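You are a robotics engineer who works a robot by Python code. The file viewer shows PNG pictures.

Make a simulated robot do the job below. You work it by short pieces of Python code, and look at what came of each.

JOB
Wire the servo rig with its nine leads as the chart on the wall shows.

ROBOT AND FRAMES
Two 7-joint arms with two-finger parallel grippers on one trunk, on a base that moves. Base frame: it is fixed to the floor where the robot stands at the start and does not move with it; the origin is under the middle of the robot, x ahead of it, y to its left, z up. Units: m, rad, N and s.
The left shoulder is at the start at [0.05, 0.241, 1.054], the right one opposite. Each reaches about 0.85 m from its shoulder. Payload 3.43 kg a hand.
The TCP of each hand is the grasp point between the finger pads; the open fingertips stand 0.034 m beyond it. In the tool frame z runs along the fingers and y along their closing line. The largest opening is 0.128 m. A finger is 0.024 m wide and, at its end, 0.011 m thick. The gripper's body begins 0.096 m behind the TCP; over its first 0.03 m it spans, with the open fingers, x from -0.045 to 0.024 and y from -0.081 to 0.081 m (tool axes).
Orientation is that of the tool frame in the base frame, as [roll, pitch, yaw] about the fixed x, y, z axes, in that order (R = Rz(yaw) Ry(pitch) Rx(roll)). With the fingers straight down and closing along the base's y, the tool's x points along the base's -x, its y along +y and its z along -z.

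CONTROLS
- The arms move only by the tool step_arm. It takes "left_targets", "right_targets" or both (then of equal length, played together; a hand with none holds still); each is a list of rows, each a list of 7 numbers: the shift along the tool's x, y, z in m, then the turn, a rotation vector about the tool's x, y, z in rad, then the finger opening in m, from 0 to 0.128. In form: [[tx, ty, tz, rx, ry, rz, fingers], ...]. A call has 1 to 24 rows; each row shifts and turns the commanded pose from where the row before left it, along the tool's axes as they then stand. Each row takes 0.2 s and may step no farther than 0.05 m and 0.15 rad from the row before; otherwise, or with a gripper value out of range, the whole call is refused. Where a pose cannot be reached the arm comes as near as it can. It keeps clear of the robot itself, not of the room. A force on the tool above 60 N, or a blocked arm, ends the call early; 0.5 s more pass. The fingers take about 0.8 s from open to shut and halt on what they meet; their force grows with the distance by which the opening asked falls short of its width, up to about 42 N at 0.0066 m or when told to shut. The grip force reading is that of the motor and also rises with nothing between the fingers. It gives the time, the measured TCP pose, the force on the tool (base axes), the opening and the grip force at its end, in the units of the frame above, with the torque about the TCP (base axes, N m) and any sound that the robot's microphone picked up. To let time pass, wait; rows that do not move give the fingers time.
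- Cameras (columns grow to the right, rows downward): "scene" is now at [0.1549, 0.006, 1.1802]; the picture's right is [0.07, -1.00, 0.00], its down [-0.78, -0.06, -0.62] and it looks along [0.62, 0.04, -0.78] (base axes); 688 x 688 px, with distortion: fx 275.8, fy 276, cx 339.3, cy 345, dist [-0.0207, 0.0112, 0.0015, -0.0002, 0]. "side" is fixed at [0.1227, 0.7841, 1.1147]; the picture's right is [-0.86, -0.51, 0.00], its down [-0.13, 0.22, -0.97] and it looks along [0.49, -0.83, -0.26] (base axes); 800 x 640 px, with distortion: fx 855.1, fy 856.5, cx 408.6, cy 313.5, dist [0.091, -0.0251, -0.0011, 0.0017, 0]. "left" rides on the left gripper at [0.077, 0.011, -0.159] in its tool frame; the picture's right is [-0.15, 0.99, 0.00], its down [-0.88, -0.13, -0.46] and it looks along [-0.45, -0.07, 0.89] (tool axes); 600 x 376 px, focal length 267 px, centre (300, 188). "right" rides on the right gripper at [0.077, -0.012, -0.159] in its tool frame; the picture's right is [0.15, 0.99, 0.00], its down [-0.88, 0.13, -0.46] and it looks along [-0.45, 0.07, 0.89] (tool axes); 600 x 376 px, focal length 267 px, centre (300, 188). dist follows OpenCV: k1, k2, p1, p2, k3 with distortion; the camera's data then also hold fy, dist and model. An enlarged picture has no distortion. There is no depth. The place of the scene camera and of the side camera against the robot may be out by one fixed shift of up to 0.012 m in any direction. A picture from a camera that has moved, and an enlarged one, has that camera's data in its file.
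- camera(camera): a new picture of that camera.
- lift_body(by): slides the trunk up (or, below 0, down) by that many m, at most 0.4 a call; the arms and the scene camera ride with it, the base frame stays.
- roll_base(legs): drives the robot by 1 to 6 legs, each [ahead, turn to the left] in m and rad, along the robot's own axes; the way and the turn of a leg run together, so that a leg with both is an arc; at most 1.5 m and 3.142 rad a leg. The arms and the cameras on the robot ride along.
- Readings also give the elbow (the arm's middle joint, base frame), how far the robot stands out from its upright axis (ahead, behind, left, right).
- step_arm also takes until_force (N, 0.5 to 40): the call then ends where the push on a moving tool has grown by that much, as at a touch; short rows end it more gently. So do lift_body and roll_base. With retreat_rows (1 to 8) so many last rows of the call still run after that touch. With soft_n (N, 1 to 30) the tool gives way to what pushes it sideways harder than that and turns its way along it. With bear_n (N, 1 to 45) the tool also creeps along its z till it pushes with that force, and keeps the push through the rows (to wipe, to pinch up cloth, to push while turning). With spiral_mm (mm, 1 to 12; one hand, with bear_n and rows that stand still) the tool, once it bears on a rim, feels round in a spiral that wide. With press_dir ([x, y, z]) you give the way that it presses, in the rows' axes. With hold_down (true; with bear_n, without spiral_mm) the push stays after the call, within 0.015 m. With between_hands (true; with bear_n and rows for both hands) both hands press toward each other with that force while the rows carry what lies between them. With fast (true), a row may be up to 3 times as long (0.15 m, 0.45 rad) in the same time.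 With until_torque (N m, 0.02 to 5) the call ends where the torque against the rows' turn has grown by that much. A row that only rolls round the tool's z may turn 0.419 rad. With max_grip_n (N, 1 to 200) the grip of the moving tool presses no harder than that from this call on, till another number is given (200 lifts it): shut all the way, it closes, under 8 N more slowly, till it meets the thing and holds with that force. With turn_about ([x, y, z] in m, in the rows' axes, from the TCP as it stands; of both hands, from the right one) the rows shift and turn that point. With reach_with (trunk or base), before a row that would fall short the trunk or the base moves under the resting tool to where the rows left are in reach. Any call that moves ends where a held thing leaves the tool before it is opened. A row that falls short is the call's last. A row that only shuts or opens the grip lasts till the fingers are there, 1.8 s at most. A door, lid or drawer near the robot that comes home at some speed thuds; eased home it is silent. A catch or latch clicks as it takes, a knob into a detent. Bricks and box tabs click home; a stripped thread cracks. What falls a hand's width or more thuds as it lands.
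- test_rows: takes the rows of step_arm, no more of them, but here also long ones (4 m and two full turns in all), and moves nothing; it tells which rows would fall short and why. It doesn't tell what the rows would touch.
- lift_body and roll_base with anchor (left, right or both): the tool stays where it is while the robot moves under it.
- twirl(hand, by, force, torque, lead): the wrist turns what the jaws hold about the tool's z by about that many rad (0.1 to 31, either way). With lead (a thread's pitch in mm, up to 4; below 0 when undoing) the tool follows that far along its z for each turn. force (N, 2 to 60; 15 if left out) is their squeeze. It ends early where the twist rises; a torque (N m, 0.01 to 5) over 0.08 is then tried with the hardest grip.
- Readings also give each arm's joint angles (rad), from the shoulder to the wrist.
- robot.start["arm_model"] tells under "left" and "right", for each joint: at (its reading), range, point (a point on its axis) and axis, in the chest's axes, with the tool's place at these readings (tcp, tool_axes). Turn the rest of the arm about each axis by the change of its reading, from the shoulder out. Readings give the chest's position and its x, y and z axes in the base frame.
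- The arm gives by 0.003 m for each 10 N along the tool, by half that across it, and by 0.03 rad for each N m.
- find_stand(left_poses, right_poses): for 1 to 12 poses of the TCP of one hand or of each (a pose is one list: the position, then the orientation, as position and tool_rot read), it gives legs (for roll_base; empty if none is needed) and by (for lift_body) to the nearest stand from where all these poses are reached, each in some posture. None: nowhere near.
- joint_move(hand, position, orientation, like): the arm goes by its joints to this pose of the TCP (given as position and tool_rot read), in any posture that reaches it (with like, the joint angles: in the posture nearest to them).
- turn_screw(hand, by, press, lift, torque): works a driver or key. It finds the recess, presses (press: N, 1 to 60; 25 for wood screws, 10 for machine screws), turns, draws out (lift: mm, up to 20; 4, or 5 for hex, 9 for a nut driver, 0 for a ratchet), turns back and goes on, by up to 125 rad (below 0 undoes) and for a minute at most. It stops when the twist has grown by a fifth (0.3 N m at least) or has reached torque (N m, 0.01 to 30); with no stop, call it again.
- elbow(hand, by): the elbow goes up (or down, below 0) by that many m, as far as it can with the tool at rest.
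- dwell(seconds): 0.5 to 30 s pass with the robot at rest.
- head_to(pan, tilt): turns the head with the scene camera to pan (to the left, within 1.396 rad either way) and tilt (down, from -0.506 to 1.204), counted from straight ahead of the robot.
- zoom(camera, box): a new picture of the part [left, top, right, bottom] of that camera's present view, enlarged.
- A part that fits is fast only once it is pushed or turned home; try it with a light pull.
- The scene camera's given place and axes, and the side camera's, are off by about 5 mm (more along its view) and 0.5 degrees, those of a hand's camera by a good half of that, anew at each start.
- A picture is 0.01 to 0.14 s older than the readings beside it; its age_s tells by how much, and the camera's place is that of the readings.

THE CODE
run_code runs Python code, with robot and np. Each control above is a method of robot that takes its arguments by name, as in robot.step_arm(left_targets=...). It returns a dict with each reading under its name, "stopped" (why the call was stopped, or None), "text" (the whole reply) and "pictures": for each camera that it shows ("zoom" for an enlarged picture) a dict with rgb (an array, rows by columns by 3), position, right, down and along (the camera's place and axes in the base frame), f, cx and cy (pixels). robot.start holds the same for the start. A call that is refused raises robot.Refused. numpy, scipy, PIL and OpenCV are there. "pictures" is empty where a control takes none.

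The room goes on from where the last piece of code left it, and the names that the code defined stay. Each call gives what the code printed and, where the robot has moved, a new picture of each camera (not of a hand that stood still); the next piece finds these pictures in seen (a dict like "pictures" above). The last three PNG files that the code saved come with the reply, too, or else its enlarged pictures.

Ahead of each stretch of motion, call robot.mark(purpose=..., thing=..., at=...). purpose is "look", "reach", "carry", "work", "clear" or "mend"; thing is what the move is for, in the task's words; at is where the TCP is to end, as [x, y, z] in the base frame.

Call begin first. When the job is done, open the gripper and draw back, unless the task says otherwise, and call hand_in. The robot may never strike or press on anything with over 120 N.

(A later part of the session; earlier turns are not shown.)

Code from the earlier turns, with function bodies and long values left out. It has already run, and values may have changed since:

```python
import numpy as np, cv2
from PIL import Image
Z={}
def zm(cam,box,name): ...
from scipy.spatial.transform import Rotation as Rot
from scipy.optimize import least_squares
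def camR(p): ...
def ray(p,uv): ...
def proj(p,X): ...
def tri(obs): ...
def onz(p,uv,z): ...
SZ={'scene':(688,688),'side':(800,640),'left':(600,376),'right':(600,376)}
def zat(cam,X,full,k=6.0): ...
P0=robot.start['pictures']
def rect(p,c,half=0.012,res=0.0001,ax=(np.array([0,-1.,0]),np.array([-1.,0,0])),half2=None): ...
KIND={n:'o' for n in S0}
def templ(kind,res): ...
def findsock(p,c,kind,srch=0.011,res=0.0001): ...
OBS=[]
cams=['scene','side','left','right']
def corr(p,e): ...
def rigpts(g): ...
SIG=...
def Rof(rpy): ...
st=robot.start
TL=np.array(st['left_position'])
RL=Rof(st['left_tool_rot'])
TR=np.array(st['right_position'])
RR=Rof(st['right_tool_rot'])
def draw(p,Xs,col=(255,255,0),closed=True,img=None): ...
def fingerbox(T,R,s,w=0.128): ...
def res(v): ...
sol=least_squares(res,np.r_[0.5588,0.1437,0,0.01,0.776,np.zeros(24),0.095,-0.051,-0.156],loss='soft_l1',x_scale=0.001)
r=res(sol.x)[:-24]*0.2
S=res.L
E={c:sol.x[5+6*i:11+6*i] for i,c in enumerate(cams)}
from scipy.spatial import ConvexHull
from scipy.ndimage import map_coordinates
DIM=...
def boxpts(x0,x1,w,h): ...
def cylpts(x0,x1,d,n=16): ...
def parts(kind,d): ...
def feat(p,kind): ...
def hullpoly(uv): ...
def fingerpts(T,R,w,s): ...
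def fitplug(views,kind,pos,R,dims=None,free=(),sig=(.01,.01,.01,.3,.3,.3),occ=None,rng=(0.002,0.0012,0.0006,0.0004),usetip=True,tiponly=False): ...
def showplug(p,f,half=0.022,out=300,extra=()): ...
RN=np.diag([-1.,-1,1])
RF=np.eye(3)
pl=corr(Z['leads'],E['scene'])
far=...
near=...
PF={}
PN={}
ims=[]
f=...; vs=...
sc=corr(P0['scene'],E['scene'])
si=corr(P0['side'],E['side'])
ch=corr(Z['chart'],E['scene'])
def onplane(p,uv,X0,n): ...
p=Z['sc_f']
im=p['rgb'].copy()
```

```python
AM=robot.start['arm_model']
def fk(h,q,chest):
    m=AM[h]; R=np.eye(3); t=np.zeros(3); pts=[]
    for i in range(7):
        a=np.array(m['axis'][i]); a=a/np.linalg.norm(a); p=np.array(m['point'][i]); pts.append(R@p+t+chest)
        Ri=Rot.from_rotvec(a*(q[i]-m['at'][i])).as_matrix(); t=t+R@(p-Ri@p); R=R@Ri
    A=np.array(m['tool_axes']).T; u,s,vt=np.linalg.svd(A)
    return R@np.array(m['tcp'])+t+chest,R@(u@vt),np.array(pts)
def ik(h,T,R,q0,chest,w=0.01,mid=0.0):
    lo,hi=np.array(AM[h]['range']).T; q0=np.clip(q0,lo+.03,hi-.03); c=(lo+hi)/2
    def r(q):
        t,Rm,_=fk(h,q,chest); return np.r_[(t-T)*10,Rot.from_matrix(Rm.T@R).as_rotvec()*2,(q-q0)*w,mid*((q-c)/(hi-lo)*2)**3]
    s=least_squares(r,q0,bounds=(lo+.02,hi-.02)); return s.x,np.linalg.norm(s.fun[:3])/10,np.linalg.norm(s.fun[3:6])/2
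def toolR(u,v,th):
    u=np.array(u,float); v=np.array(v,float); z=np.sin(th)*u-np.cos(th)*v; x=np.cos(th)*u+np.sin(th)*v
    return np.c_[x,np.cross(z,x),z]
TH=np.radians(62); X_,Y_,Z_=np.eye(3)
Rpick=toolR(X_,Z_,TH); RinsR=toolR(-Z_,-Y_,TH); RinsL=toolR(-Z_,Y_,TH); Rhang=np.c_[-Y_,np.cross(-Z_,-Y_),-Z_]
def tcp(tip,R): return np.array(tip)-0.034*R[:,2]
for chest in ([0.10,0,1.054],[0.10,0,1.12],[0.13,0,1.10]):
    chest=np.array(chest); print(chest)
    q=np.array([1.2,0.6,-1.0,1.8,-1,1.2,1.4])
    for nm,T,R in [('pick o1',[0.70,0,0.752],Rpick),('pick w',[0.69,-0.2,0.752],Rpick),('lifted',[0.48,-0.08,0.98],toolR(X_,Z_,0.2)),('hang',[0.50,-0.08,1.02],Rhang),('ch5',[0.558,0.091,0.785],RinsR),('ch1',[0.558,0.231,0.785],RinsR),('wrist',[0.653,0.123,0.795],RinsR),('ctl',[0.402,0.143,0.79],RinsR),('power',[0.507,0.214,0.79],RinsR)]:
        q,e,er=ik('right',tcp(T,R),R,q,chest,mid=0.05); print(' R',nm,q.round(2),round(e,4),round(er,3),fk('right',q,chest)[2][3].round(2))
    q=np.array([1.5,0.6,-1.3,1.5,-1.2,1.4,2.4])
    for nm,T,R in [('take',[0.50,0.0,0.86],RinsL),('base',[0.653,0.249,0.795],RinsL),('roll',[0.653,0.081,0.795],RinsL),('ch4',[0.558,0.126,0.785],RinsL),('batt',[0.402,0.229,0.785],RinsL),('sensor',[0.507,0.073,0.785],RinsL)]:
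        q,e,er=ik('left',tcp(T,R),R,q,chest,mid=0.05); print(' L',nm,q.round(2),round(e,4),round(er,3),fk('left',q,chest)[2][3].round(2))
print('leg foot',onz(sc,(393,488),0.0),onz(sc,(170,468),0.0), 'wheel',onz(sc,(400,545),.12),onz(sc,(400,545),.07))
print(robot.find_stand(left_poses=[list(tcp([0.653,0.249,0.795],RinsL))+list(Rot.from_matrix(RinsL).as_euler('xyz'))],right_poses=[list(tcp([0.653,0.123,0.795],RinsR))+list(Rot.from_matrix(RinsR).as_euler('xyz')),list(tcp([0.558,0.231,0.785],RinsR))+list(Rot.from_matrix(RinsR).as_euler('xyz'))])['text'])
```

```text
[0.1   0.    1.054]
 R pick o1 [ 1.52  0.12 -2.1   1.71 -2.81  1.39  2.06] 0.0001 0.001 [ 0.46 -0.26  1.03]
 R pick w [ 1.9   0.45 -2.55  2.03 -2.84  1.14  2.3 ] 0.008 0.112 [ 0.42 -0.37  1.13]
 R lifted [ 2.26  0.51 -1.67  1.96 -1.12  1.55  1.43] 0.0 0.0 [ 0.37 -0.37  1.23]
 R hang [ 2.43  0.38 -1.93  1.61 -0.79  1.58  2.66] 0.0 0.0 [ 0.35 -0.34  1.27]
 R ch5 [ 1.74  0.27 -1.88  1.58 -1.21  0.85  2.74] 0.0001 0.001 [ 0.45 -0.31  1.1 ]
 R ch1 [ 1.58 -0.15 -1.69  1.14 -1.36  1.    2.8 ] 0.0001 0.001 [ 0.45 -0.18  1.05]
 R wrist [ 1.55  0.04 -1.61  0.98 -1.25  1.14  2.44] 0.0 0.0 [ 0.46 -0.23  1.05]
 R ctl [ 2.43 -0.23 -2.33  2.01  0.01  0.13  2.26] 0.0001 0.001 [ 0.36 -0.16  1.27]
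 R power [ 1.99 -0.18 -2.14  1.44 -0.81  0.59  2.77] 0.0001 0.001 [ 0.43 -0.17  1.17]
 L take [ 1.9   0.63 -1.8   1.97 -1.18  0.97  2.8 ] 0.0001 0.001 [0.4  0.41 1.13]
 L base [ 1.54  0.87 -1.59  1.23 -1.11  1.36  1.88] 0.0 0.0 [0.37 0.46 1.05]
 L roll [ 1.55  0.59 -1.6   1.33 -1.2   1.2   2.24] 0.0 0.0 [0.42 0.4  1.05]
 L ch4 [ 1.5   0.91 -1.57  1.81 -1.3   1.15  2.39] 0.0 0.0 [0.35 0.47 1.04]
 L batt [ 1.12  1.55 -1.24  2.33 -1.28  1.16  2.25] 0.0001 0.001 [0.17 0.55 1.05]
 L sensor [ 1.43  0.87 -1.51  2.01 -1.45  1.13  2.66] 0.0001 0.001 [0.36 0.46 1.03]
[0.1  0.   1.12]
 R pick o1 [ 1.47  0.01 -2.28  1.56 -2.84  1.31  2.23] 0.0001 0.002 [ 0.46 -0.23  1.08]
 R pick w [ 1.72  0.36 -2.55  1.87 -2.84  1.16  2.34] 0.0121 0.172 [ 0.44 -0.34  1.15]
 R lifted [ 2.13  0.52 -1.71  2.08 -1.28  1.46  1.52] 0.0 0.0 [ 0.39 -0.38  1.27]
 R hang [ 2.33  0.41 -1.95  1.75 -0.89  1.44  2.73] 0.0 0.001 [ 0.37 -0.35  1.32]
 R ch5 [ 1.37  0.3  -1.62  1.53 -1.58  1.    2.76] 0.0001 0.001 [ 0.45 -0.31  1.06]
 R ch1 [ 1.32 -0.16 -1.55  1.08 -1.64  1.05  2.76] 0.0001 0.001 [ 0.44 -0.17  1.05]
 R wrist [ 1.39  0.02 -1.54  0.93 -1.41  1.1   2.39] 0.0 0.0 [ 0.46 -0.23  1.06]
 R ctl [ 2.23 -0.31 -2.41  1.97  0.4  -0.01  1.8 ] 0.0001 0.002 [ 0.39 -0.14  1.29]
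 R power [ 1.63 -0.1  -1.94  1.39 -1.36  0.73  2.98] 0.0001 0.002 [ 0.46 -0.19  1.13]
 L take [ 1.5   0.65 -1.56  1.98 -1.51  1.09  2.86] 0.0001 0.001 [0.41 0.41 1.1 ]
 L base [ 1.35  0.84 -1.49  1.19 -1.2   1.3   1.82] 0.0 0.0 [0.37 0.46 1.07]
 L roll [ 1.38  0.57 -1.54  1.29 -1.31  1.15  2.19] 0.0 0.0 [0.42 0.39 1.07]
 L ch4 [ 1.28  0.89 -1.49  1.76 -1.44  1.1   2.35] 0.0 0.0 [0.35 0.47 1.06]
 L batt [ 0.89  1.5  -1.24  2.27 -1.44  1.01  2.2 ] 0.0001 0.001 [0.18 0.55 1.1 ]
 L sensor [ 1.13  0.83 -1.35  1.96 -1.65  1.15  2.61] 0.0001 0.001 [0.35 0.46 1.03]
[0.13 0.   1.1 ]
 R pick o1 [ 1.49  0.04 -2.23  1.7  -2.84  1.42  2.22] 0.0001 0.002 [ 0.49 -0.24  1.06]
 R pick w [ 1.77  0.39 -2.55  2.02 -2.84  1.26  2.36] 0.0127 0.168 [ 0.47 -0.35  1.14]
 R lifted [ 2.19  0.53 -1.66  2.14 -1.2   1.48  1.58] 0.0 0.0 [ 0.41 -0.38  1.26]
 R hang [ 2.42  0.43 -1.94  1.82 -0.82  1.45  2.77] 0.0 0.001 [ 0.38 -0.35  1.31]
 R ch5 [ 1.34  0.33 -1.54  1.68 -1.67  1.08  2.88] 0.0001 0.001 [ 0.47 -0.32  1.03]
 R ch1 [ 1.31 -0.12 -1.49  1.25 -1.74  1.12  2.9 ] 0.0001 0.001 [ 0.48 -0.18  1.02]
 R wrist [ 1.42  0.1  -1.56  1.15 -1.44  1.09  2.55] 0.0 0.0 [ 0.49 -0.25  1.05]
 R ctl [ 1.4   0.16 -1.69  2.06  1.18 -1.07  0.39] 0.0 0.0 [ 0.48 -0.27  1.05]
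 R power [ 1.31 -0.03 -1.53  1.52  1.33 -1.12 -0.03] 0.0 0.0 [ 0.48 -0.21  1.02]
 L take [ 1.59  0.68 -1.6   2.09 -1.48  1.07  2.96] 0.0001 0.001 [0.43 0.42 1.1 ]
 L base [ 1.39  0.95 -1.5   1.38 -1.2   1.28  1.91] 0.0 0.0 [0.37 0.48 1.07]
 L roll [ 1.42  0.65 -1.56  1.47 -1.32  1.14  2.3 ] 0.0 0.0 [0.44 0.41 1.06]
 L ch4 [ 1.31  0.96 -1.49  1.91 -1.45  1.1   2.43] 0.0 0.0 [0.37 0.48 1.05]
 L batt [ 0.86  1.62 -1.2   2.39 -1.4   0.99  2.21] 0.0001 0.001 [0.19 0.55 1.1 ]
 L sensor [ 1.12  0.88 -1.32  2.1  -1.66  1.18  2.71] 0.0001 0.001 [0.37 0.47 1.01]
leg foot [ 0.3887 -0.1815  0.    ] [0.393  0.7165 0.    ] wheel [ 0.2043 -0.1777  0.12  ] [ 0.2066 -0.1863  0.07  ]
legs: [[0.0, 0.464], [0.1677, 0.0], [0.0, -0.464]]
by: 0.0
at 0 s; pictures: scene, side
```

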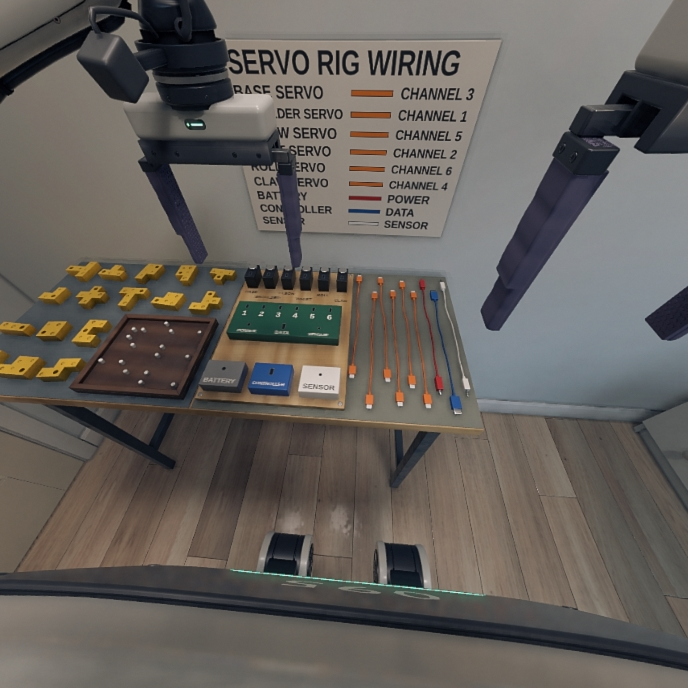

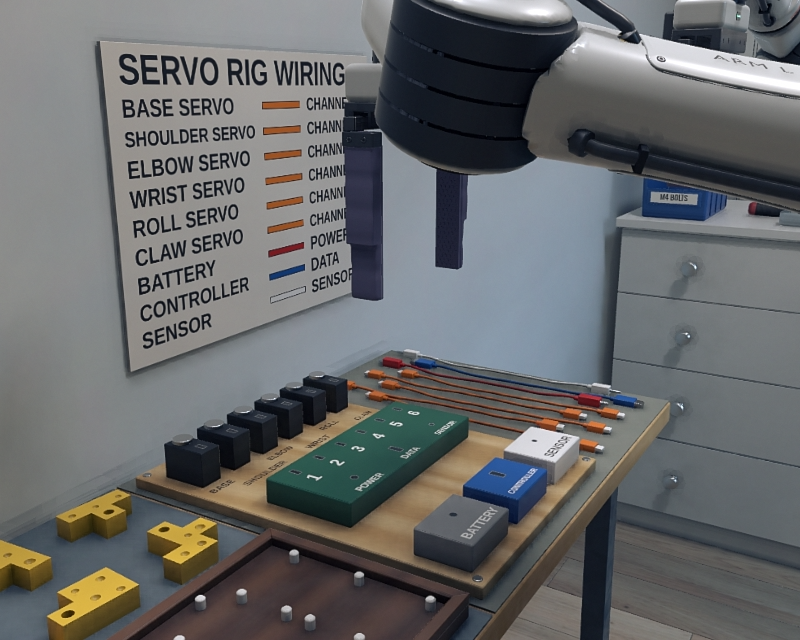

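```python
def swivel(h,q,chest):
    P=fk(h,q,chest)[2]; s,e,w=P[1],P[3],P[5]; a=(w-s)/np.linalg.norm(w-s)
    dn=-Z_+a*a[2]; dn/=np.linalg.norm(dn); out=np.cross(a,dn)*(1 if h=='left' else -1)
    return np.arctan2((e-s)@out,(e-s)@dn)
def iks(h,T,R,q0,chest,sw):
    def r(q):
        t,Rm,_=fk(h,q,chest); return np.r_[(t-T)*10,Rot.from_matrix(Rm.T@R).as_rotvec()*2,swivel(h,q,chest)-sw]
    s=least_squares(r,q0); q=s.x.copy()
    if q[5]<0: q[4]+=np.pi; q[5]*=-1; q[6]+=np.pi
    q[4:]=(q[4:]+np.pi)%(2*np.pi)-np.pi
    return q,np.linalg.norm(s.fun)
c0=np.array(st['chest position'])
print('start swivel',swivel('left',st['left_joint angles'],c0),swivel('right',st['right_joint angles'],c0))
chest=np.array([0.08,0,1.054])
for nm,T,R in [('pick o3',[0.70,-0.05,0.752],Rpick),('pick w',[0.69,-0.2,0.752],Rpick),('hang',[0.52,-0.06,1.02],Rhang),('ch1',[0.558,0.231,0.785],RinsR),('ch6',[0.558,0.056,0.785],RinsR),('power',[0.507,0.214,0.79],RinsR),('sen',[0.507,0.073,0.79],RinsR)]:
    for sw in (0.9,1.3,1.7,2.1):
        q,e=iks('right',tcp(T,R),R,np.array([1.5,0.4,-1.4,1.6,-1.3,1.2,2.2]),chest,sw); print('R',nm,sw,q.round(2),round(e,3),fk('right',q,chest)[2][3].round(2))
for nm,T,R in [('take',[0.52,0.02,0.86],RinsL),('roll',[0.653,0.081,0.795],RinsL),('sen',[0.402,0.058,0.785],RinsL),('batt',[0.402,0.229,0.785],RinsL)]:
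    for sw in (0.9,1.3,1.7,2.1):
        q,e=iks('left',tcp(T,R),R,np.array([1.5,0.6,-1.4,1.6,-1.3,1.2,2.2]),chest,sw); print('L',nm,sw,q.round(2),round(e,3),fk('left',q,chest)[2][3].round(2))
```

```text
start swivel 1.4544282905499177 1.4100369297299076
R pick o3 0.9 [ 0.74  0.32 -1.16  1.75  2.95  1.33  1.22] 0.0 [ 0.34 -0.32  0.84]
R pick o3 1.3 [ 1.06  0.39 -1.54  1.75  3.13  1.37  1.54] 0.0 [ 0.39 -0.34  0.91]
R pick o3 1.7 [ 1.37  0.34 -1.91  1.75 -2.97  1.34  1.86] 0.0 [ 0.42 -0.33  0.99]
R pick o3 2.1 [ 1.65  0.19 -2.25  1.75 -2.8   1.26  2.17] 0.0 [ 0.44 -0.28  1.07]
R pick w 0.9 [ 0.44  0.65 -0.77  1.98  3.06  1.1   1.  ] 0.0 [ 0.25 -0.42  0.83]
R pick w 1.3 [ 0.81  0.83 -1.26  1.98  3.1   1.12  1.38] 0.0 [ 0.3  -0.46  0.91]
R pick w 1.7 [ 1.3   0.83 -1.85  1.98 -3.13  1.12  1.75] 0.0 [ 0.34 -0.46  0.99]
R pick w 2.1 [ 1.69  0.66 -2.35  1.98 -3.08  1.11  2.13] 0.0 [ 0.38 -0.42  1.07]
R hang 0.9 [ 1.59  0.09 -0.76  1.41 -1.71  2.38  2.84] 0.0 [ 0.44 -0.25  1.08]
R hang 1.3 [ 1.8   0.24 -1.1   1.41 -1.41  2.11  2.84] 0.0 [ 0.43 -0.3   1.13]
R hang 1.7 [ 2.05  0.31 -1.48  1.41 -1.14  1.86  2.76] 0.0 [ 0.4  -0.32  1.2 ]
R hang 2.1 [ 2.32  0.28 -1.87  1.41 -0.86  1.64  2.61] 0.0 [ 0.36 -0.31  1.26]
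R ch1 0.9 [ 1.2  -0.25 -1.08  1.03 -1.98  1.4   2.68] 0.0 [ 0.41 -0.15  0.96]
R ch1 1.3 [ 1.39 -0.18 -1.39  1.03 -1.64  1.21  2.73] 0.0 [ 0.43 -0.17  1.  ]
R ch1 1.7 [ 1.58 -0.18 -1.71  1.03 -1.28  1.01  2.7 ] 0.0 [ 0.43 -0.17  1.06]
R ch1 2.1 [ 1.77 -0.23 -2.02  1.03 -0.86  0.83  2.58] 0.0 [ 0.42 -0.15  1.11]
R ch6 0.9 [ 1.06  0.25 -0.96  1.56 -1.88  1.55  2.65] 0.0 [ 0.4  -0.3   0.91]
R ch6 1.3 [ 1.32  0.37 -1.33  1.56 -1.61  1.27  2.7 ] 0.0 [ 0.42 -0.33  0.98]
R ch6 1.7 [ 1.62  0.38 -1.73  1.56 -1.31  0.99  2.67] 0.0 [ 0.43 -0.34  1.06]
R ch6 2.1 [ 1.89  0.28 -2.11  1.56 -0.92  0.73  2.5 ] 0.0 [ 0.42 -0.31  1.14]
R power 0.9 [ 1.13 -0.14 -1.11  1.35 -2.01  1.46  2.87] 0.0 [ 0.41 -0.18  0.93]
R power 1.3 [ 1.36 -0.06 -1.4   1.35 -1.72  1.22  2.94] 0.0 [ 0.43 -0.2   0.99]
R power 1.7 [ 1.61 -0.06 -1.7   1.35 -1.41  0.97  2.94] 0.0 [ 0.44 -0.2   1.06]
R power 2.1 [ 1.85 -0.13 -2.    1.35 -1.02  0.73  2.82] 0.0 [ 0.43 -0.18  1.13]
R sen 0.9 [ 1.02  0.25 -0.98  1.75 -1.91  1.57  2.82] 0.0 [ 0.39 -0.3   0.9 ]
R sen 1.3 [ 1.31  0.38 -1.34  1.75 -1.67  1.27  2.89] 0.0 [ 0.42 -0.34  0.98]
R sen 1.7 [ 1.63  0.39 -1.72  1.75 -1.41  0.96  2.88] 0.0 [ 0.42 -0.34  1.07]
R sen 2.1 [ 1.93  0.29 -2.09  1.75 -1.06  0.66  2.74] 0.0 [ 0.42 -0.31  1.15]
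L take 0.9 [ 1.09  0.45 -0.8   1.83 -1.7   1.72  2.76] 0.0 [0.39 0.36 0.94]
L take 1.3 [ 1.4   0.62 -1.21  1.83 -1.46  1.4   2.76] 0.0 [0.39 0.41 1.02]
L take 1.7 [ 1.79  0.65 -1.7   1.83 -1.19  1.09  2.68] 0.0 [0.38 0.41 1.11]
L take 2.1 [ 2.14  0.55 -2.15  1.83 -0.83  0.81  2.47] 0.0 [0.37 0.39 1.19]
L roll 0.9 [ 1.15  0.4  -0.84  1.21 -1.76  1.62  2.21] 0.0 [0.4  0.35 0.95]
L roll 1.3 [ 1.36  0.51 -1.26  1.21 -1.43  1.39  2.22] 0.0 [0.41 0.38 1.  ]
L roll 1.7 [ 1.62  0.52 -1.72  1.21 -1.08  1.17  2.14] 0.0 [0.41 0.38 1.06]
L roll 2.1 [ 1.85  0.44 -2.17  1.21 -0.67  1.    1.98] 0.0 [0.41 0.36 1.12]
L sen 0.9 [ 0.69  0.67 -0.72  2.32 -1.82  1.67  2.87] 0.0 [0.3  0.42 0.87]
L sen 1.3 [ 1.1   0.88 -1.18  2.32 -1.68  1.3   2.93] 0.0 [0.32 0.47 0.97]
L sen 1.7 [ 1.68  0.91 -1.81  2.32 -1.53  0.93  2.94] 0.0 [0.34 0.47 1.07]
L sen 2.1 [ 2.15  0.73 -2.33  2.32 -1.33  0.56  2.87] 0.0 [0.34 0.44 1.17]
L batt 0.9 [ 0.15  0.92  0.05  2.26 -1.58  1.81  2.34] 0.0 [0.18 0.49 0.87]
L batt 1.3 [ 0.21  1.28 -0.19  2.26 -1.42  1.44  2.31] 0.0 [0.17 0.54 0.97]
L batt 1.7 [ 2.24  1.46 -2.39  2.26 -1.23  1.09  2.22] 0.0 [0.18 0.55 1.07]
L batt 2.1 [-0.38  2.02  0.06  2.26 -0.93  0.76  2.  ] 0.0 [0.2  0.52 1.17]
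at 0 s; pictures: none, as the robot has not moved
```

```python
chest=np.array([0.08,0,1.054])
def sweep(h,qa,qb,n=8):
    Ta=fk(h,qa,chest)[0]; Tb=fk(h,qb,chest)[0]; d=(Tb-Ta)/np.linalg.norm(Tb-Ta); out=[]
    for s in np.linspace(0,1,n+1):
        T,R,P=fk(h,np.array(qa)*(1-s)+np.array(qb)*s,chest); t=np.clip((T-Ta)@d,0,np.linalg.norm(Tb-Ta))
        print('  ',T.round(3),'dev %.3f'%np.linalg.norm(T-Ta-t*d),'z',R[:,2].round(2),'x',R[:,0].round(2),'wrist',P[5].round(2),'elb',P[3].round(2))
qR0=np.array(st['right_joint angles']); qL0=np.array(st['left_joint angles'])
for qA in ([1.15,0.65,-1.25,1.85,-0.15,-0.6,-1.45],[1.05,0.75,-1.15,1.85,-0.2,-0.7,-1.4]):
    print(qA); sweep('right',qR0,qA)
qLr,e=iks('left',tcp([0.55,0.15,0.92],RinsL),RinsL,np.array([1.5,0.6,-1.4,1.6,-1.3,1.2,2.2]),chest,1.45); print(qLr); sweep('left',qL0,qLr)
```

```text
[1.15, 0.65, -1.25, 1.85, -0.15, -0.6, -1.45]
   [ 0.407 -0.179  1.04 ] dev 0.000 z [ 0. -0. -1.] x [-1. -0. -0.] wrist [ 0.41 -0.18  1.28] elb [ 0.35 -0.44  1.14]
   [ 0.394 -0.098  1.029] dev 0.079 z [-0.16  0.33 -0.93] x [-0.99 -0.    0.17] wrist [ 0.43 -0.18  1.25] elb [ 0.36 -0.44  1.12]
   [ 0.389 -0.026  1.045] dev 0.147 z [-0.28  0.62 -0.73] x [-0.93 -0.    0.36] wrist [ 0.46 -0.17  1.22] elb [ 0.37 -0.43  1.1 ]
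   [0.403 0.029 1.079] dev 0.196 z [-0.3   0.84 -0.45] x [-0.83 -0.01  0.55] wrist [ 0.47 -0.17  1.18] elb [ 0.37 -0.43  1.07]
   [0.445 0.063 1.115] dev 0.222 z [-0.19  0.97 -0.14] x [-0.69 -0.03  0.73] wrist [ 0.49 -0.17  1.15] elb [ 0.38 -0.43  1.05]
   [0.51  0.071 1.135] dev 0.218 z [0.03 0.99 0.1 ] x [-0.49 -0.07  0.87] wrist [ 0.5  -0.16  1.11] elb [ 0.38 -0.42  1.03]
   [0.59  0.056 1.125] dev 0.179 z [0.33 0.92 0.22] x [-0.28 -0.13  0.95] wrist [ 0.51 -0.16  1.07] elb [ 0.38 -0.42  1.  ]
   [0.665 0.019 1.078] dev 0.104 z [0.64 0.75 0.2 ] x [-0.06 -0.21  0.98] wrist [ 0.51 -0.16  1.03] elb [ 0.37 -0.42  0.98]
   [ 0.717 -0.033  0.998] dev 0.000 z [0.86 0.51 0.03] x [ 0.14 -0.29  0.95] wrist [ 0.51 -0.15  0.99] elb [ 0.37 -0.41  0.95]
[1.05, 0.75, -1.15, 1.85, -0.2, -0.7, -1.4]
   [ 0.407 -0.179  1.04 ] dev 0.000 z [ 0. -0. -1.] x [-1. -0. -0.] wrist [ 0.41 -0.18  1.28] elb [ 0.35 -0.44  1.14]
   [ 0.397 -0.098  1.03 ] dev 0.082 z [-0.15  0.35 -0.92] x [-0.99  0.01  0.17] wrist [ 0.43 -0.18  1.25] elb [ 0.36 -0.44  1.12]
   [ 0.398 -0.028  1.05 ] dev 0.152 z [-0.25  0.66 -0.71] x [-0.93  0.03  0.36] wrist [ 0.46 -0.18  1.22] elb [ 0.37 -0.44  1.09]
   [0.421 0.022 1.087] dev 0.204 z [-0.24  0.88 -0.4 ] x [-0.83  0.03  0.56] wrist [ 0.48 -0.19  1.18] elb [ 0.37 -0.44  1.07]
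   [0.472 0.045 1.124] dev 0.235 z [-0.1   0.99 -0.09] x [-0.67 -0.    0.74] wrist [ 0.5  -0.19  1.14] elb [ 0.37 -0.44  1.04]
   [0.547 0.039 1.142] dev 0.234 z [0.16 0.97 0.16] x [-0.48 -0.06  0.88] wrist [ 0.51 -0.19  1.1 ] elb [ 0.37 -0.44  1.01]
   [0.63  0.003 1.126] dev 0.194 z [0.48 0.84 0.26] x [-0.27 -0.15  0.95] wrist [ 0.52 -0.19  1.06] elb [ 0.36 -0.44  0.99]
   [ 0.703 -0.055  1.071] dev 0.114 z [0.77 0.6  0.21] x [-0.07 -0.25  0.97] wrist [ 0.52 -0.2   1.02] elb [ 0.35 -0.44  0.97]
   [ 0.745 -0.129  0.982] dev 0.000 z [0.95 0.3  0.02] x [ 0.1  -0.35  0.93] wrist [ 0.52 -0.2   0.98] elb [ 0.34 -0.44  0.94]
[ 1.6947  0.9053 -1.4086  1.693  -1.1276  1.4577  2.4015]
   [0.562 0.162 0.979] dev 0.000 z [-0. -0. -1.] x [-1. -0.  0.] wrist [0.56 0.16 1.21] elb [0.4  0.39 1.12]
   [0.561 0.162 0.972] dev 0.001 z [-0.01 -0.06 -1.  ] x [-0.84 -0.55  0.04] wrist [0.56 0.18 1.21] elb [0.39 0.4  1.11]
   [0.559 0.163 0.967] dev 0.002 z [-0.01 -0.12 -0.99] x [-0.4  -0.91  0.12] wrist [0.56 0.19 1.2 ] elb [0.38 0.41 1.11]
   [0.558 0.163 0.962] dev 0.003 z [-0.02 -0.18 -0.98] x [ 0.18 -0.97  0.18] wrist [0.56 0.21 1.19] elb [0.38 0.42 1.1 ]
   [0.556 0.164 0.958] dev 0.003 z [-0.02 -0.24 -0.97] x [ 0.69 -0.7   0.16] wrist [0.56 0.22 1.19] elb [0.37 0.43 1.1 ]
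   [0.554 0.164 0.955] dev 0.002 z [-0.02 -0.3  -0.95] x [ 0.98 -0.21  0.05] wrist [0.56 0.24 1.18] elb [0.36 0.44 1.09]
   [0.553 0.164 0.953] dev 0.002 z [-0.02 -0.36 -0.93] x [ 0.93  0.34 -0.15] wrist [0.56 0.25 1.17] elb [0.35 0.45 1.09]
   [0.551 0.165 0.951] dev 0.001 z [-0.01 -0.42 -0.91] x [ 0.56  0.75 -0.35] wrist [0.55 0.26 1.17] elb [0.34 0.46 1.09]
   [0.55  0.166 0.95 ] dev 0.000 z [ 0.   -0.47 -0.88] x [-0.    0.88 -0.47] wrist [0.55 0.28 1.16] elb [0.33 0.47 1.08]
at 0 s; pictures: none, as the robot has not moved
```

```python
def handpts(T,R,w=0.128,h='right'):
    y=w/2+0.016; s=-1 if h=='right' else 1
    q=[(0,y,.034),(0,-y,.034),(0,y,-.09),(0,-y,-.09),(0.024,.075,-.12),(0.024,-.075,-.12),(-0.045,.04,-.12),(-0.045,-.04,-.12),(0.1,s*.012,-.17),(0,0,-.2)]
    return np.array(q)@R.T+T
TLr,RLr,PLr=fk('left',qLr,chest); Lp=np.vstack([handpts(TLr,RLr,h='left'),PLr[3:]])
qPre,e=iks('right',tcp([0.68,-0.052,0.78],Rpick),Rpick,np.array([1.5,0.4,-1.4,1.6,-1.3,1.2,2.2]),chest,1.6)
def flip(q):
    q=np.array(q,float); q[4]+=np.pi; q[5]*=-1; q[6]+=np.pi; q[4:]=(q[4:]+np.pi)%(2*np.pi)-np.pi; return q
qPre=flip(qPre); print(qPre)
def cost(qA,verb=False):
    c=0; L=0
    for k,(qa,qb) in enumerate(((qR0,qA),(qA,qPre))):
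        F=[fk('right',qa*(1-s)+qb*s,chest) for s in np.linspace(0,1,7)]; Ts=np.array([f[0] for f in F])
        d=Ts[-1]-Ts[0]; n=np.linalg.norm(d)+1e-9; d/=n; dev=np.linalg.norm(Ts-Ts[0]-np.clip((Ts-Ts[0])@d,0,n)[:,None]*d,axis=1).max()
        H=np.vstack([handpts(f[0],f[1]) for f in F[:-1 if k else None]])
        dl=np.linalg.norm(H[:,None]-Lp[None],axis=2).min()
        L+=np.linalg.norm(np.diff(Ts,axis=0),axis=1).sum()+0.05*np.linalg.norm(qa-qb)
        c+=30*max(0,dev-0.15)+30*max(0,H[:,0].max()-0.69)+30*max(0,0.09-dl)+(30*max(0,0.87-H[:,2].min()) if k==0 else 0)+30*max(0,min(Ts[0,2],Ts[-1,2])-0.03-Ts[:,2].min())
        if verb: print(dev,dl,H[:,0].max(),H[:,2].min(),L)
    return L+c+5*max(0,qA[5]+0.5)
from scipy.optimize import minimize
lo,hi=np.array(AM['right']['range']).T
so=minimize(cost,np.array([1.9,0.7,-2.1,2.0,-0.3,-0.6,-1.4]),method='Powell',bounds=list(zip(lo+.25,hi-.25)),options=dict(maxfev=900,xtol=.02)); qA=so.x
print(qA,so.fun); cost(qA,True); sweep('right',qR0,qA); sweep('right',qA,qPre,4)
```

```text
[ 1.3455  0.3915 -1.81    1.8758  0.168  -1.4381 -1.3692]
[ 1.2638  0.8269 -1.6463  2.1223 -0.771  -0.5081  1.1059] 1.0436831336132006
0.13118731584731355 0.0915636305782707 0.64117183152923 0.8703789882441604 0.6087803787347559
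0.040240577941248364 0.10371392852567637 0.6929664790529083 0.7780297917267464 0.9546887620259497
   [ 0.407 -0.179  1.04 ] dev 0.000 z [ 0. -0. -1.] x [-1. -0. -0.] wrist [ 0.41 -0.18  1.28] elb [ 0.35 -0.44  1.14]
   [ 0.406 -0.113  1.011] dev 0.048 z [-0.1   0.27 -0.96] x [-0.92  0.34  0.19] wrist [ 0.43 -0.18  1.24] elb [ 0.36 -0.44  1.12]
   [ 0.407 -0.051  0.997] dev 0.089 z [-0.17  0.51 -0.84] x [-0.66  0.57  0.48] wrist [ 0.45 -0.17  1.2 ] elb [ 0.36 -0.44  1.1 ]
   [0.416 0.    0.995] dev 0.118 z [-0.18  0.73 -0.66] x [-0.23  0.62  0.75] wrist [ 0.46 -0.17  1.15] elb [ 0.36 -0.45  1.08]
   [0.435 0.038 1.   ] dev 0.131 z [-0.13  0.88 -0.46] x [0.27 0.47 0.84] wrist [ 0.46 -0.17  1.11] elb [ 0.36 -0.45  1.06]
   [0.466 0.059 1.003] dev 0.126 z [ 0.    0.97 -0.25] x [0.71 0.17 0.68] wrist [ 0.47 -0.17  1.06] elb [ 0.36 -0.45  1.04]
   [0.506 0.061 0.999] dev 0.102 z [ 0.19  0.98 -0.08] x [ 0.94 -0.16  0.31] wrist [ 0.46 -0.17  1.02] elb [ 0.36 -0.45  1.02]
   [0.548 0.043 0.983] dev 0.059 z [0.42 0.91 0.03] x [ 0.9  -0.41 -0.17] wrist [ 0.45 -0.17  0.98] elb [ 0.35 -0.45  1.  ]
   [0.585 0.007 0.953] dev 0.000 z [0.64 0.76 0.08] x [ 0.64 -0.48 -0.61] wrist [ 0.43 -0.17  0.94] elb [ 0.34 -0.46  0.98]
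   [0.585 0.007 0.953] dev 0.000 z [0.64 0.76 0.08] x [ 0.64 -0.48 -0.61] wrist [ 0.43 -0.17  0.94] elb [ 0.34 -0.46  0.98]
   [0.626 0.001 0.93 ] dev 0.030 z [0.79 0.61 0.01] x [ 0.6  -0.77 -0.23] wrist [ 0.44 -0.14  0.93] elb [ 0.37 -0.43  0.98]
   [ 0.653 -0.011  0.89 ] dev 0.040 z [ 0.89  0.43 -0.13] x [ 0.45 -0.85  0.26] wrist [ 0.44 -0.11  0.92] elb [ 0.39 -0.4   0.98]
   [ 0.662 -0.029  0.841] dev 0.030 z [ 0.92  0.23 -0.3 ] x [ 0.38 -0.58  0.72] wrist [ 0.44 -0.08  0.91] elb [ 0.4  -0.37  0.98]
   [ 0.65  -0.052  0.796] dev 0.000 z [ 0.88 -0.   -0.47] x [ 0.47 -0.    0.88] wrist [ 0.44 -0.05  0.91] elb [ 0.42 -0.34  0.98]
at 0 s; pictures: none, as the robot has not moved
```

```python
qLr,e=iks('left',tcp([0.55,0.19,0.92],RinsL),RinsL,np.array([1.5,0.6,-1.4,1.6,-1.3,1.2,2.2]),chest,1.45)
TLr,RLr,PLr=fk('left',qLr,chest); Lp=np.vstack([handpts(TLr,RLr,h='left'),PLr[3:]])
qA=np.array([1.30,0.80,-1.72,2.12,-0.25,-0.62,-1.3]); cost(qA,True); sweep('right',qR0,qA); print(qLr)
LOG=[]; cur=dict(robot.start)
def keep(r,show=True):
    global cur
    cur=r; LOG.append({k:v for k,v in r.items() if k!='pictures'})
    if show: print(r['text'])
    return r
def eul(R): return [float(a) for a in Rot.from_matrix(R).as_euler('xyz')]
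def fl(v): return [round(float(a),5) for a in v]
robot.mark(purpose='reach',thing='first orange lead',at=[0.563,0.1615,0.978])
r=keep(robot.roll_base(legs=[[0.08,0.0]]))
```

```text
0.18561678615521124 0.09121397879313035 0.6740226357894877 0.8509745389272324 0.672850486499571
0.01795932994979267 0.13086839915308984 0.699031438803079 0.7851190714561981 0.8377623090853594
   [ 0.407 -0.179  1.04 ] dev 0.000 z [ 0. -0. -1.] x [-1. -0. -0.] wrist [ 0.41 -0.18  1.28] elb [ 0.35 -0.44  1.14]
   [ 0.392 -0.108  1.013] dev 0.064 z [-0.16  0.28 -0.95] x [-0.98  0.03  0.18] wrist [ 0.43 -0.17  1.24] elb [ 0.36 -0.44  1.12]
   [ 0.38  -0.042  1.006] dev 0.122 z [-0.28  0.54 -0.79] x [-0.92  0.07  0.38] wrist [ 0.45 -0.17  1.19] elb [ 0.36 -0.44  1.1 ]
   [0.384 0.013 1.014] dev 0.164 z [-0.32  0.76 -0.57] x [-0.8   0.1   0.59] wrist [ 0.46 -0.17  1.15] elb [ 0.36 -0.44  1.08]
   [0.409 0.051 1.024] dev 0.186 z [-0.23  0.91 -0.33] x [-0.62  0.12  0.77] wrist [ 0.46 -0.16  1.1 ] elb [ 0.36 -0.44  1.06]
   [0.455 0.07  1.023] dev 0.182 z [-0.04  0.99 -0.14] x [-0.39  0.12  0.91] wrist [ 0.46 -0.16  1.06] elb [ 0.36 -0.45  1.04]
   [0.512 0.066 1.   ] dev 0.150 z [ 0.23  0.97 -0.05] x [-0.14  0.09  0.99] wrist [ 0.46 -0.16  1.01] elb [ 0.36 -0.45  1.03]
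   [0.565 0.039 0.95 ] dev 0.088 z [ 0.5   0.86 -0.08] x [0.1  0.03 0.99] wrist [ 0.45 -0.16  0.97] elb [ 0.36 -0.45  1.01]
   [ 0.6   -0.011  0.878] dev 0.000 z [ 0.73  0.66 -0.21] x [ 0.31 -0.04  0.95] wrist [ 0.43 -0.17  0.93] elb [ 0.35 -0.45  0.99]
[ 1.7114  0.9866 -1.4314  1.6692 -1.0975  1.4928  2.3038]
t: 1.3
left_position: [0.56, 0.1619, 0.9785]
left_tool_rot: [3.141, 0.0, 3.141]
left_force: [-0.4, -0.5, 0.0]
left_wrist_torque: [0.02, 0.03, -0.01]
left_grip_width: 0.1281
left_grasp_force: 0.0
left_joint angles: [1.782, 0.567, -1.361, 1.531, -1.396, 1.897, -2.129]
left_elbow: [0.3916, 0.3924, 1.1158]
right_position: [0.406, -0.18, 1.0405]
right_tool_rot: [3.14, 0.001, 3.141]
right_force: [0.5, 0.4, 0.1]
right_wrist_torque: [0.0, 0.03, -0.03]
right_grip_width: 0.128
right_grasp_force: 0.0
right_joint angles: [1.904, 0.759, -1.161, 2.012, -1.033, 2.011, -1.714]
right_elbow: [0.3504, -0.4392, 1.1409]
trunk travel left (down, up): [-0.225, 0.176]
robot x, y, heading: [0.0771, -0.0011, -0.0]
stands out: [0.529, 0.28, 0.459, 0.509]
chest position: [0.0797, 0.0005, 1.0541]
chest axes: [[1.0, 0.0, -0.0004], [0.0, 1.0, 0.0], [0.0004, 0.0, 1.0]]
head pan, tilt: [0.072, 0.901]
at 1 s; pictures: scene, right, left, side
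```

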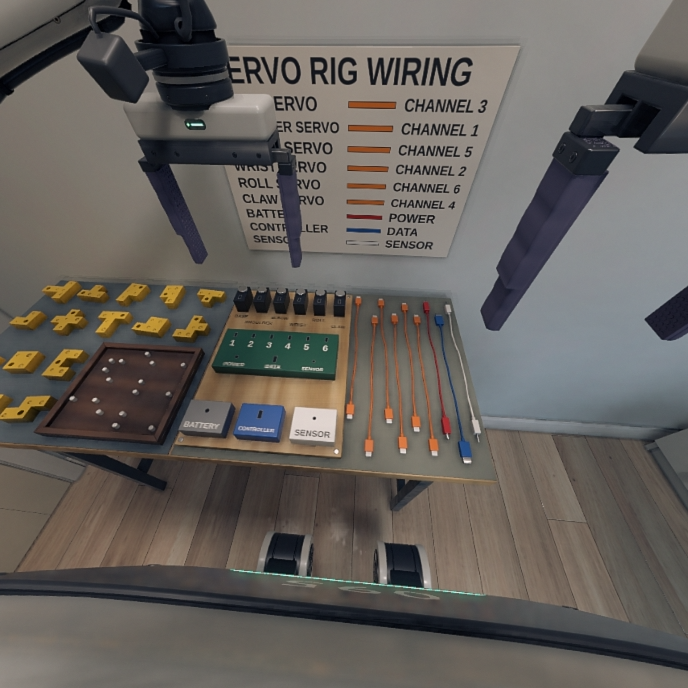

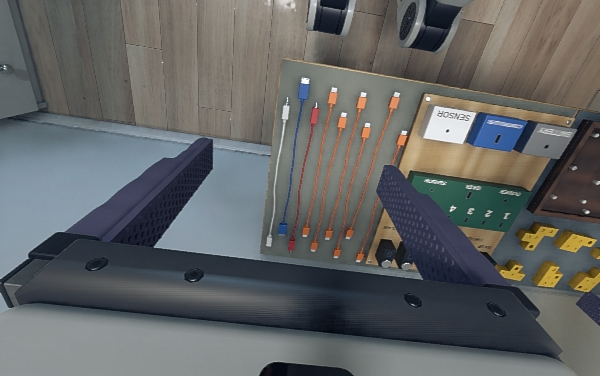

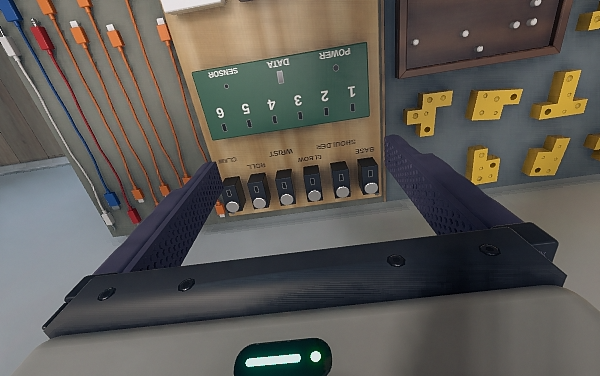

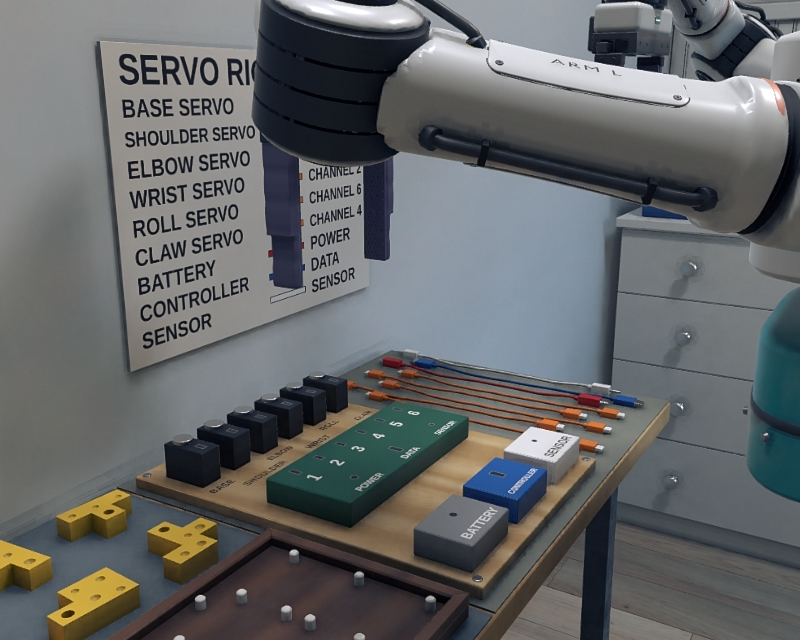

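```python
for c in cams: print(c,seen[c]['position']-P0[c]['position'],Rot.from_matrix(camR(P0[c]).T@camR(seen[c])).as_rotvec())
VIEWS=[]
def look_sockets(cam,full,ns=None,thr=0.72,srch=0.005,Ecam=None,k=6.0):
    Ec=E[cam] if Ecam is None else Ecam
    fc=corr(full,Ec); w,h=SZ[cam]; out=[]; cache=[]
    for n in (ns or S):
        if np.dot(S[n]-fc['position'],fc['along'])<0.03: continue
        uv=proj(fc,S[n])[0]
        if not(6<uv[0]<w-6 and 6<uv[1]<h-6): continue
        p=None
        for q in cache:
            b=proj(corr(q,Ec),[S[n]+[a,b_,0] for a in(-.011,.011) for b_ in(-.009,.009)])
            if (b>0).all() and (b[:,0]<w).all() and (b[:,1]<h).all(): p=q;break
        if p is None: p=zat(cam,S[n],fc,k); cache.append(p)
        pc=corr(p,Ec); Xc,s=findsock(pc,S[n],KIND[n],srch)
        if s>thr: out.append((n,p,proj(pc,Xc)[0],s,Xc-S[n]))
    return out
def pnp(ob,e0,sig=(.005,.005,.005,.01,.01,.01)):
    def r(e): return np.r_[np.concatenate([(proj(corr(p,e),S[n])[0]-uv)/0.3 for n,p,uv,s,_ in ob]),(e-e0)/sig]
    so=least_squares(r,e0,loss='soft_l1',x_scale=0.001); return so.x,float(np.median(abs(so.fun[:-6]))*0.3),np.sqrt(np.diag(np.linalg.inv(so.jac.T@so.jac)))
for c in ['scene','left','right']:
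    ob=look_sockets(c,seen[c]); VIEWS.append((c,dict(LOG[-1]),ob)); print(c,len(ob),pnp(ob,E[c]),E[c])
robot.mark(purpose='reach',thing='first orange lead (hand-over place)',at=fl(tcp([0.55,0.19,0.92],RinsL)))
r=keep(robot.joint_move(hand='left',position=fl(tcp([0.55,0.19,0.92],RinsL)),orientation=eul(RinsL),like=fl(qLr)))
```

```text
scene [ 0.079   0.0001 -0.0001] [-0.0006 -0.     -0.    ]
side [0. 0. 0.] [0. 0. 0.]
left [0.0795 0.0001 0.0011] [-0.001   0.0015  0.0012]
right [ 0.0798  0.0012 -0.0002] [ 0.001  -0.0007  0.0013]
scene 18 (array([ 0.0005, -0.0001,  0.0001, -0.0066, -0.0055, -0.0019]), 0.05834572983945918, array([0.0003, 0.0004, 0.0002, 0.0007, 0.0006, 0.0003])) [ 0.0005 -0.0003 -0.0001 -0.0072 -0.0056 -0.0018]
left 15 (array([-0.0007,  0.0019, -0.0011,  0.0025, -0.0039,  0.0026]), 0.02238139525900351, array([0.0004, 0.0005, 0.0001, 0.0013, 0.001 , 0.0004])) [-0.0005  0.0028 -0.0021  0.0009 -0.0027  0.0035]
right 10 (array([ 0.0001, -0.0022,  0.0014,  0.0011, -0.0002, -0.009 ]), 0.037278351426635936, array([0.0003, 0.0004, 0.0003, 0.0007, 0.0006, 0.0004])) [ 0.001  -0.0012  0.0018  0.0019 -0.0009 -0.0077]
t: 6.6
left_position: [0.5507, 0.2062, 0.9507]
left_tool_rot: [-3.138, 0.484, 1.575]
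left_force: [0.3, 1.0, 0.0]
left_wrist_torque: [0.0, 0.04, 0.01]
left_grip_width: 0.1281
left_grasp_force: 0.0
left_joint angles: [1.695, 0.981, -1.415, 1.665, -1.11, 1.499, 2.306]
left_elbow: [0.3131, 0.4888, 1.0842]
right_position: [0.4062, -0.1801, 1.0408]
right_tool_rot: [3.14, 0.001, 3.141]
right_force: [0.0, 0.0, 0.4]
right_wrist_torque: [0.01, 0.01, 0.01]
right_grip_width: 0.128
right_grasp_force: 0.1
right_joint angles: [1.899, 0.763, -1.162, 2.018, -1.037, 2.005, -1.714]
right_elbow: [0.3521, -0.4405, 1.1397]
trunk travel left (down, up): [-0.225, 0.176]
robot x, y, heading: [0.0775, -0.0011, -0.0]
stands out: [0.553, 0.28, 0.553, 0.51]
chest position: [0.0785, -0.0005, 1.0566]
chest axes: [[1.0, 0.0, -0.0001], [0.0, 1.0, 0.0], [0.0001, 0.0, 1.0]]
head pan, tilt: [0.072, 0.901]
at 7 s; pictures: scene, left, side, 172_zoom.png, 173_zoom.png, 174_zoom.png
```

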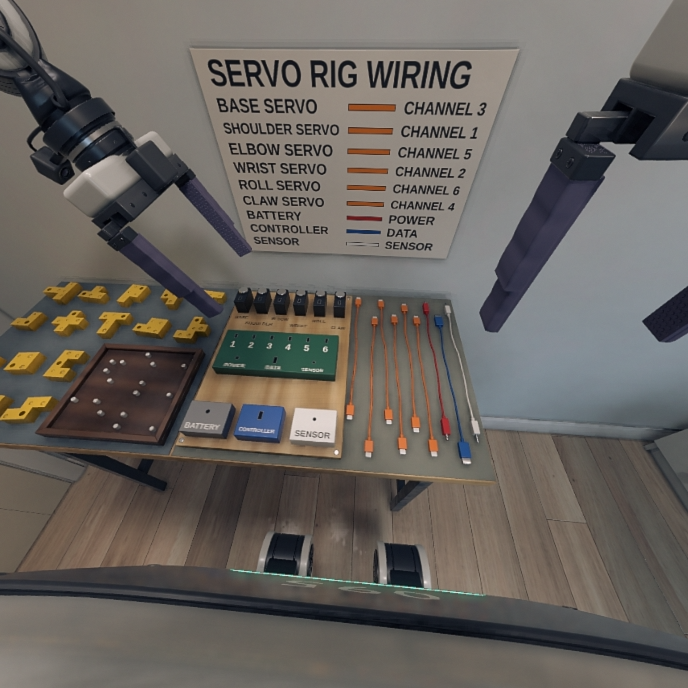

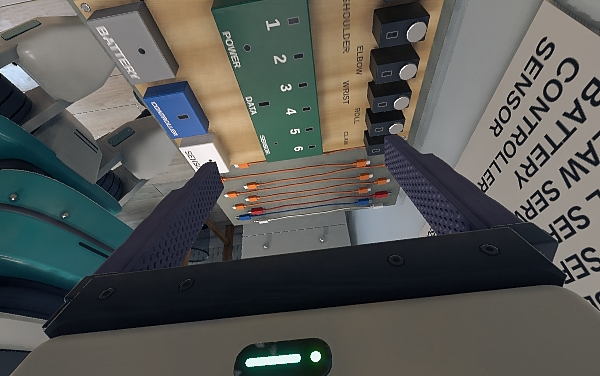

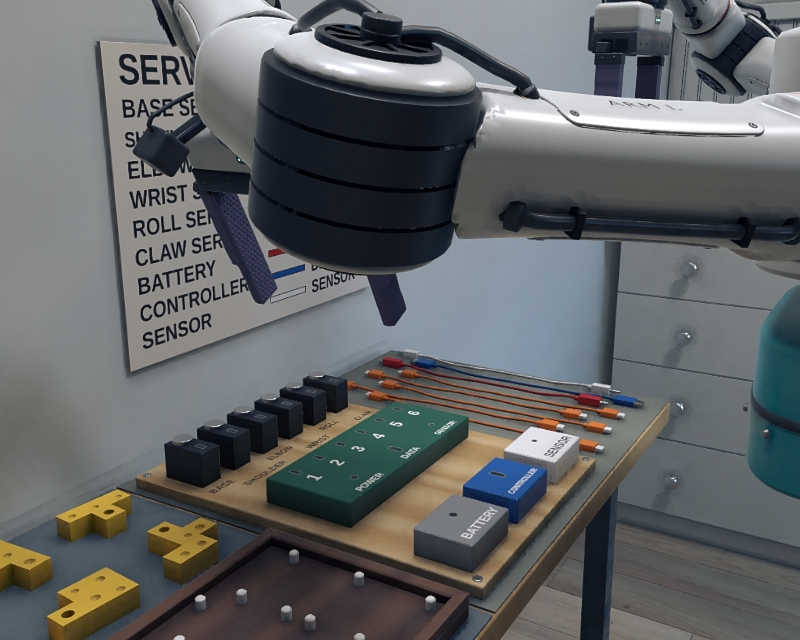

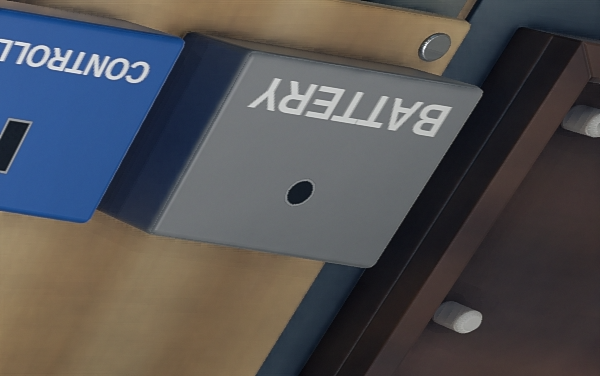

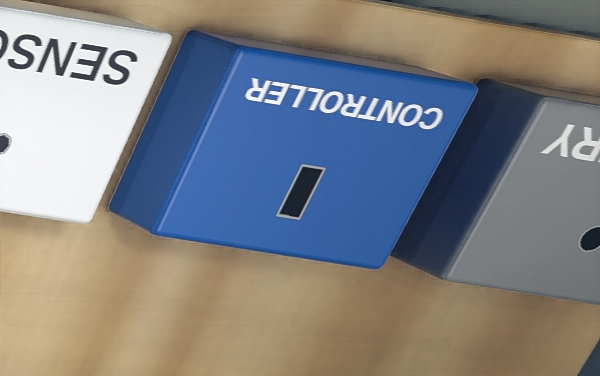

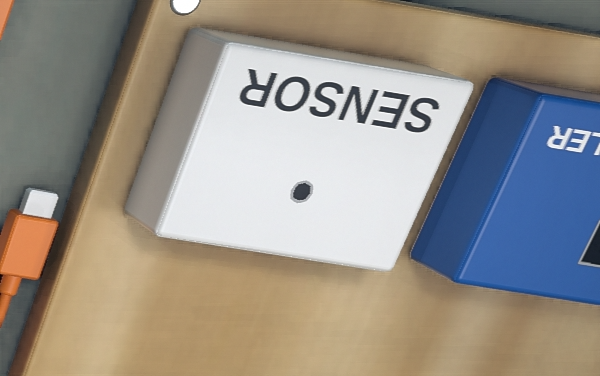

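```python
ob=look_sockets('left',seen['left']); VIEWS.append(('left',dict(LOG[-1]),ob)); print(len(ob),pnp(ob,E['left']))
chest=np.array([0.079,0,1.055])
TA,RA,_=fk('right',qA,chest); print(TA)
robot.mark(purpose='reach',thing='first orange lead, far plug',at=fl(TA))
r=keep(robot.joint_move(hand='right',position=fl(TA),orientation=eul(RA),like=fl(qA)))
Image.fromarray(np.zeros((8,8,3),np.uint8)).save('a.png')
```

```text
16 (array([-0.0011,  0.004 , -0.0019,  0.0013, -0.0041,  0.0053]), 0.03662048571111143, array([0.0002, 0.0002, 0.0001, 0.0005, 0.0004, 0.0003]))
[ 0.5991 -0.0114  0.8792]
t: 10.4
left_position: [0.5507, 0.2063, 0.9507]
left_tool_rot: [3.141, 0.487, 1.569]
left_force: [0.1, 0.8, -0.3]
left_wrist_torque: [0.0, 0.0, -0.01]
left_grip_width: 0.1281
left_grasp_force: 0.1
left_joint angles: [1.702, 0.977, -1.412, 1.66, -1.107, 1.508, 2.306]
left_elbow: [0.3176, 0.4892, 1.0812]
right_position: [0.599, -0.0123, 0.8792]
right_tool_rot: [-2.308, -1.256, -0.122]
right_force: [-0.1, 0.6, -1.6]
right_wrist_torque: [-0.05, -0.03, -0.03]
right_grip_width: 0.128
right_grasp_force: 0.1
right_joint angles: [1.286, 0.805, -1.695, 2.122, -0.223, -0.614, -1.335]
right_elbow: [0.3489, -0.4502, 0.9861]
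trunk travel left (down, up): [-0.225, 0.176]
robot x, y, heading: [0.0775, -0.0011, -0.0]
stands out: [0.595, 0.28, 0.553, 0.512]
chest position: [0.0794, -0.0002, 1.0522]
chest axes: [[1.0, 0.0, 0.0], [0.0, 1.0, 0.0], [0.0, 0.0, 1.0]]
head pan, tilt: [0.072, 0.901]
at 10 s; pictures: scene, right, side, a.png
```

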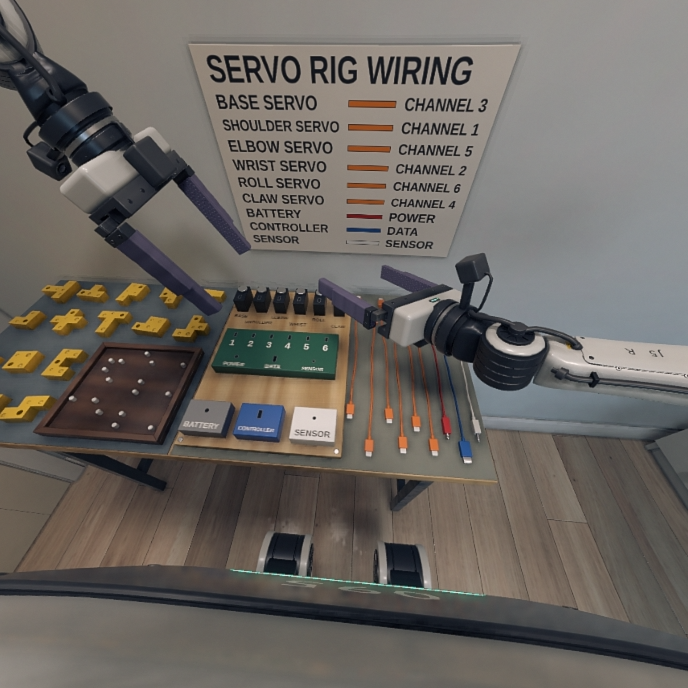

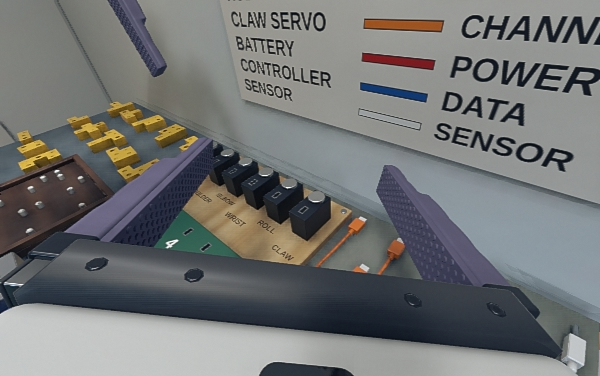

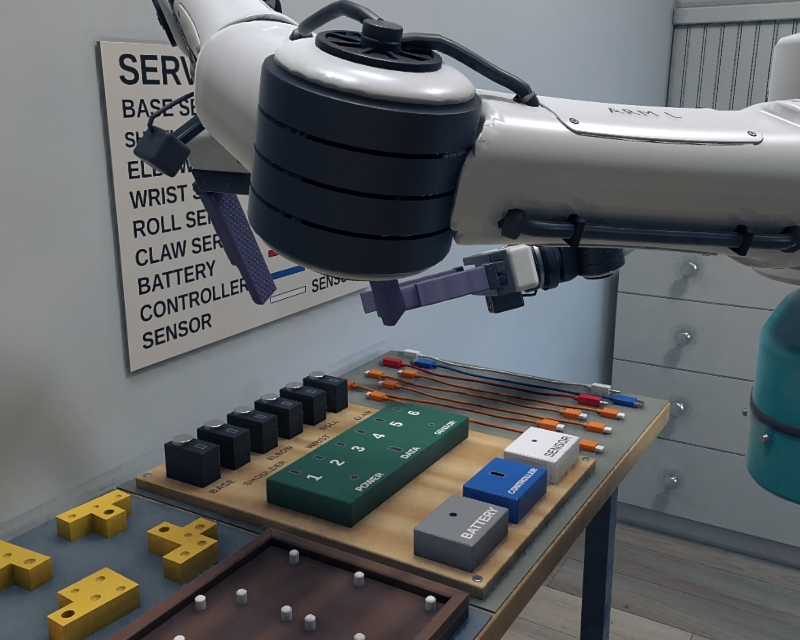

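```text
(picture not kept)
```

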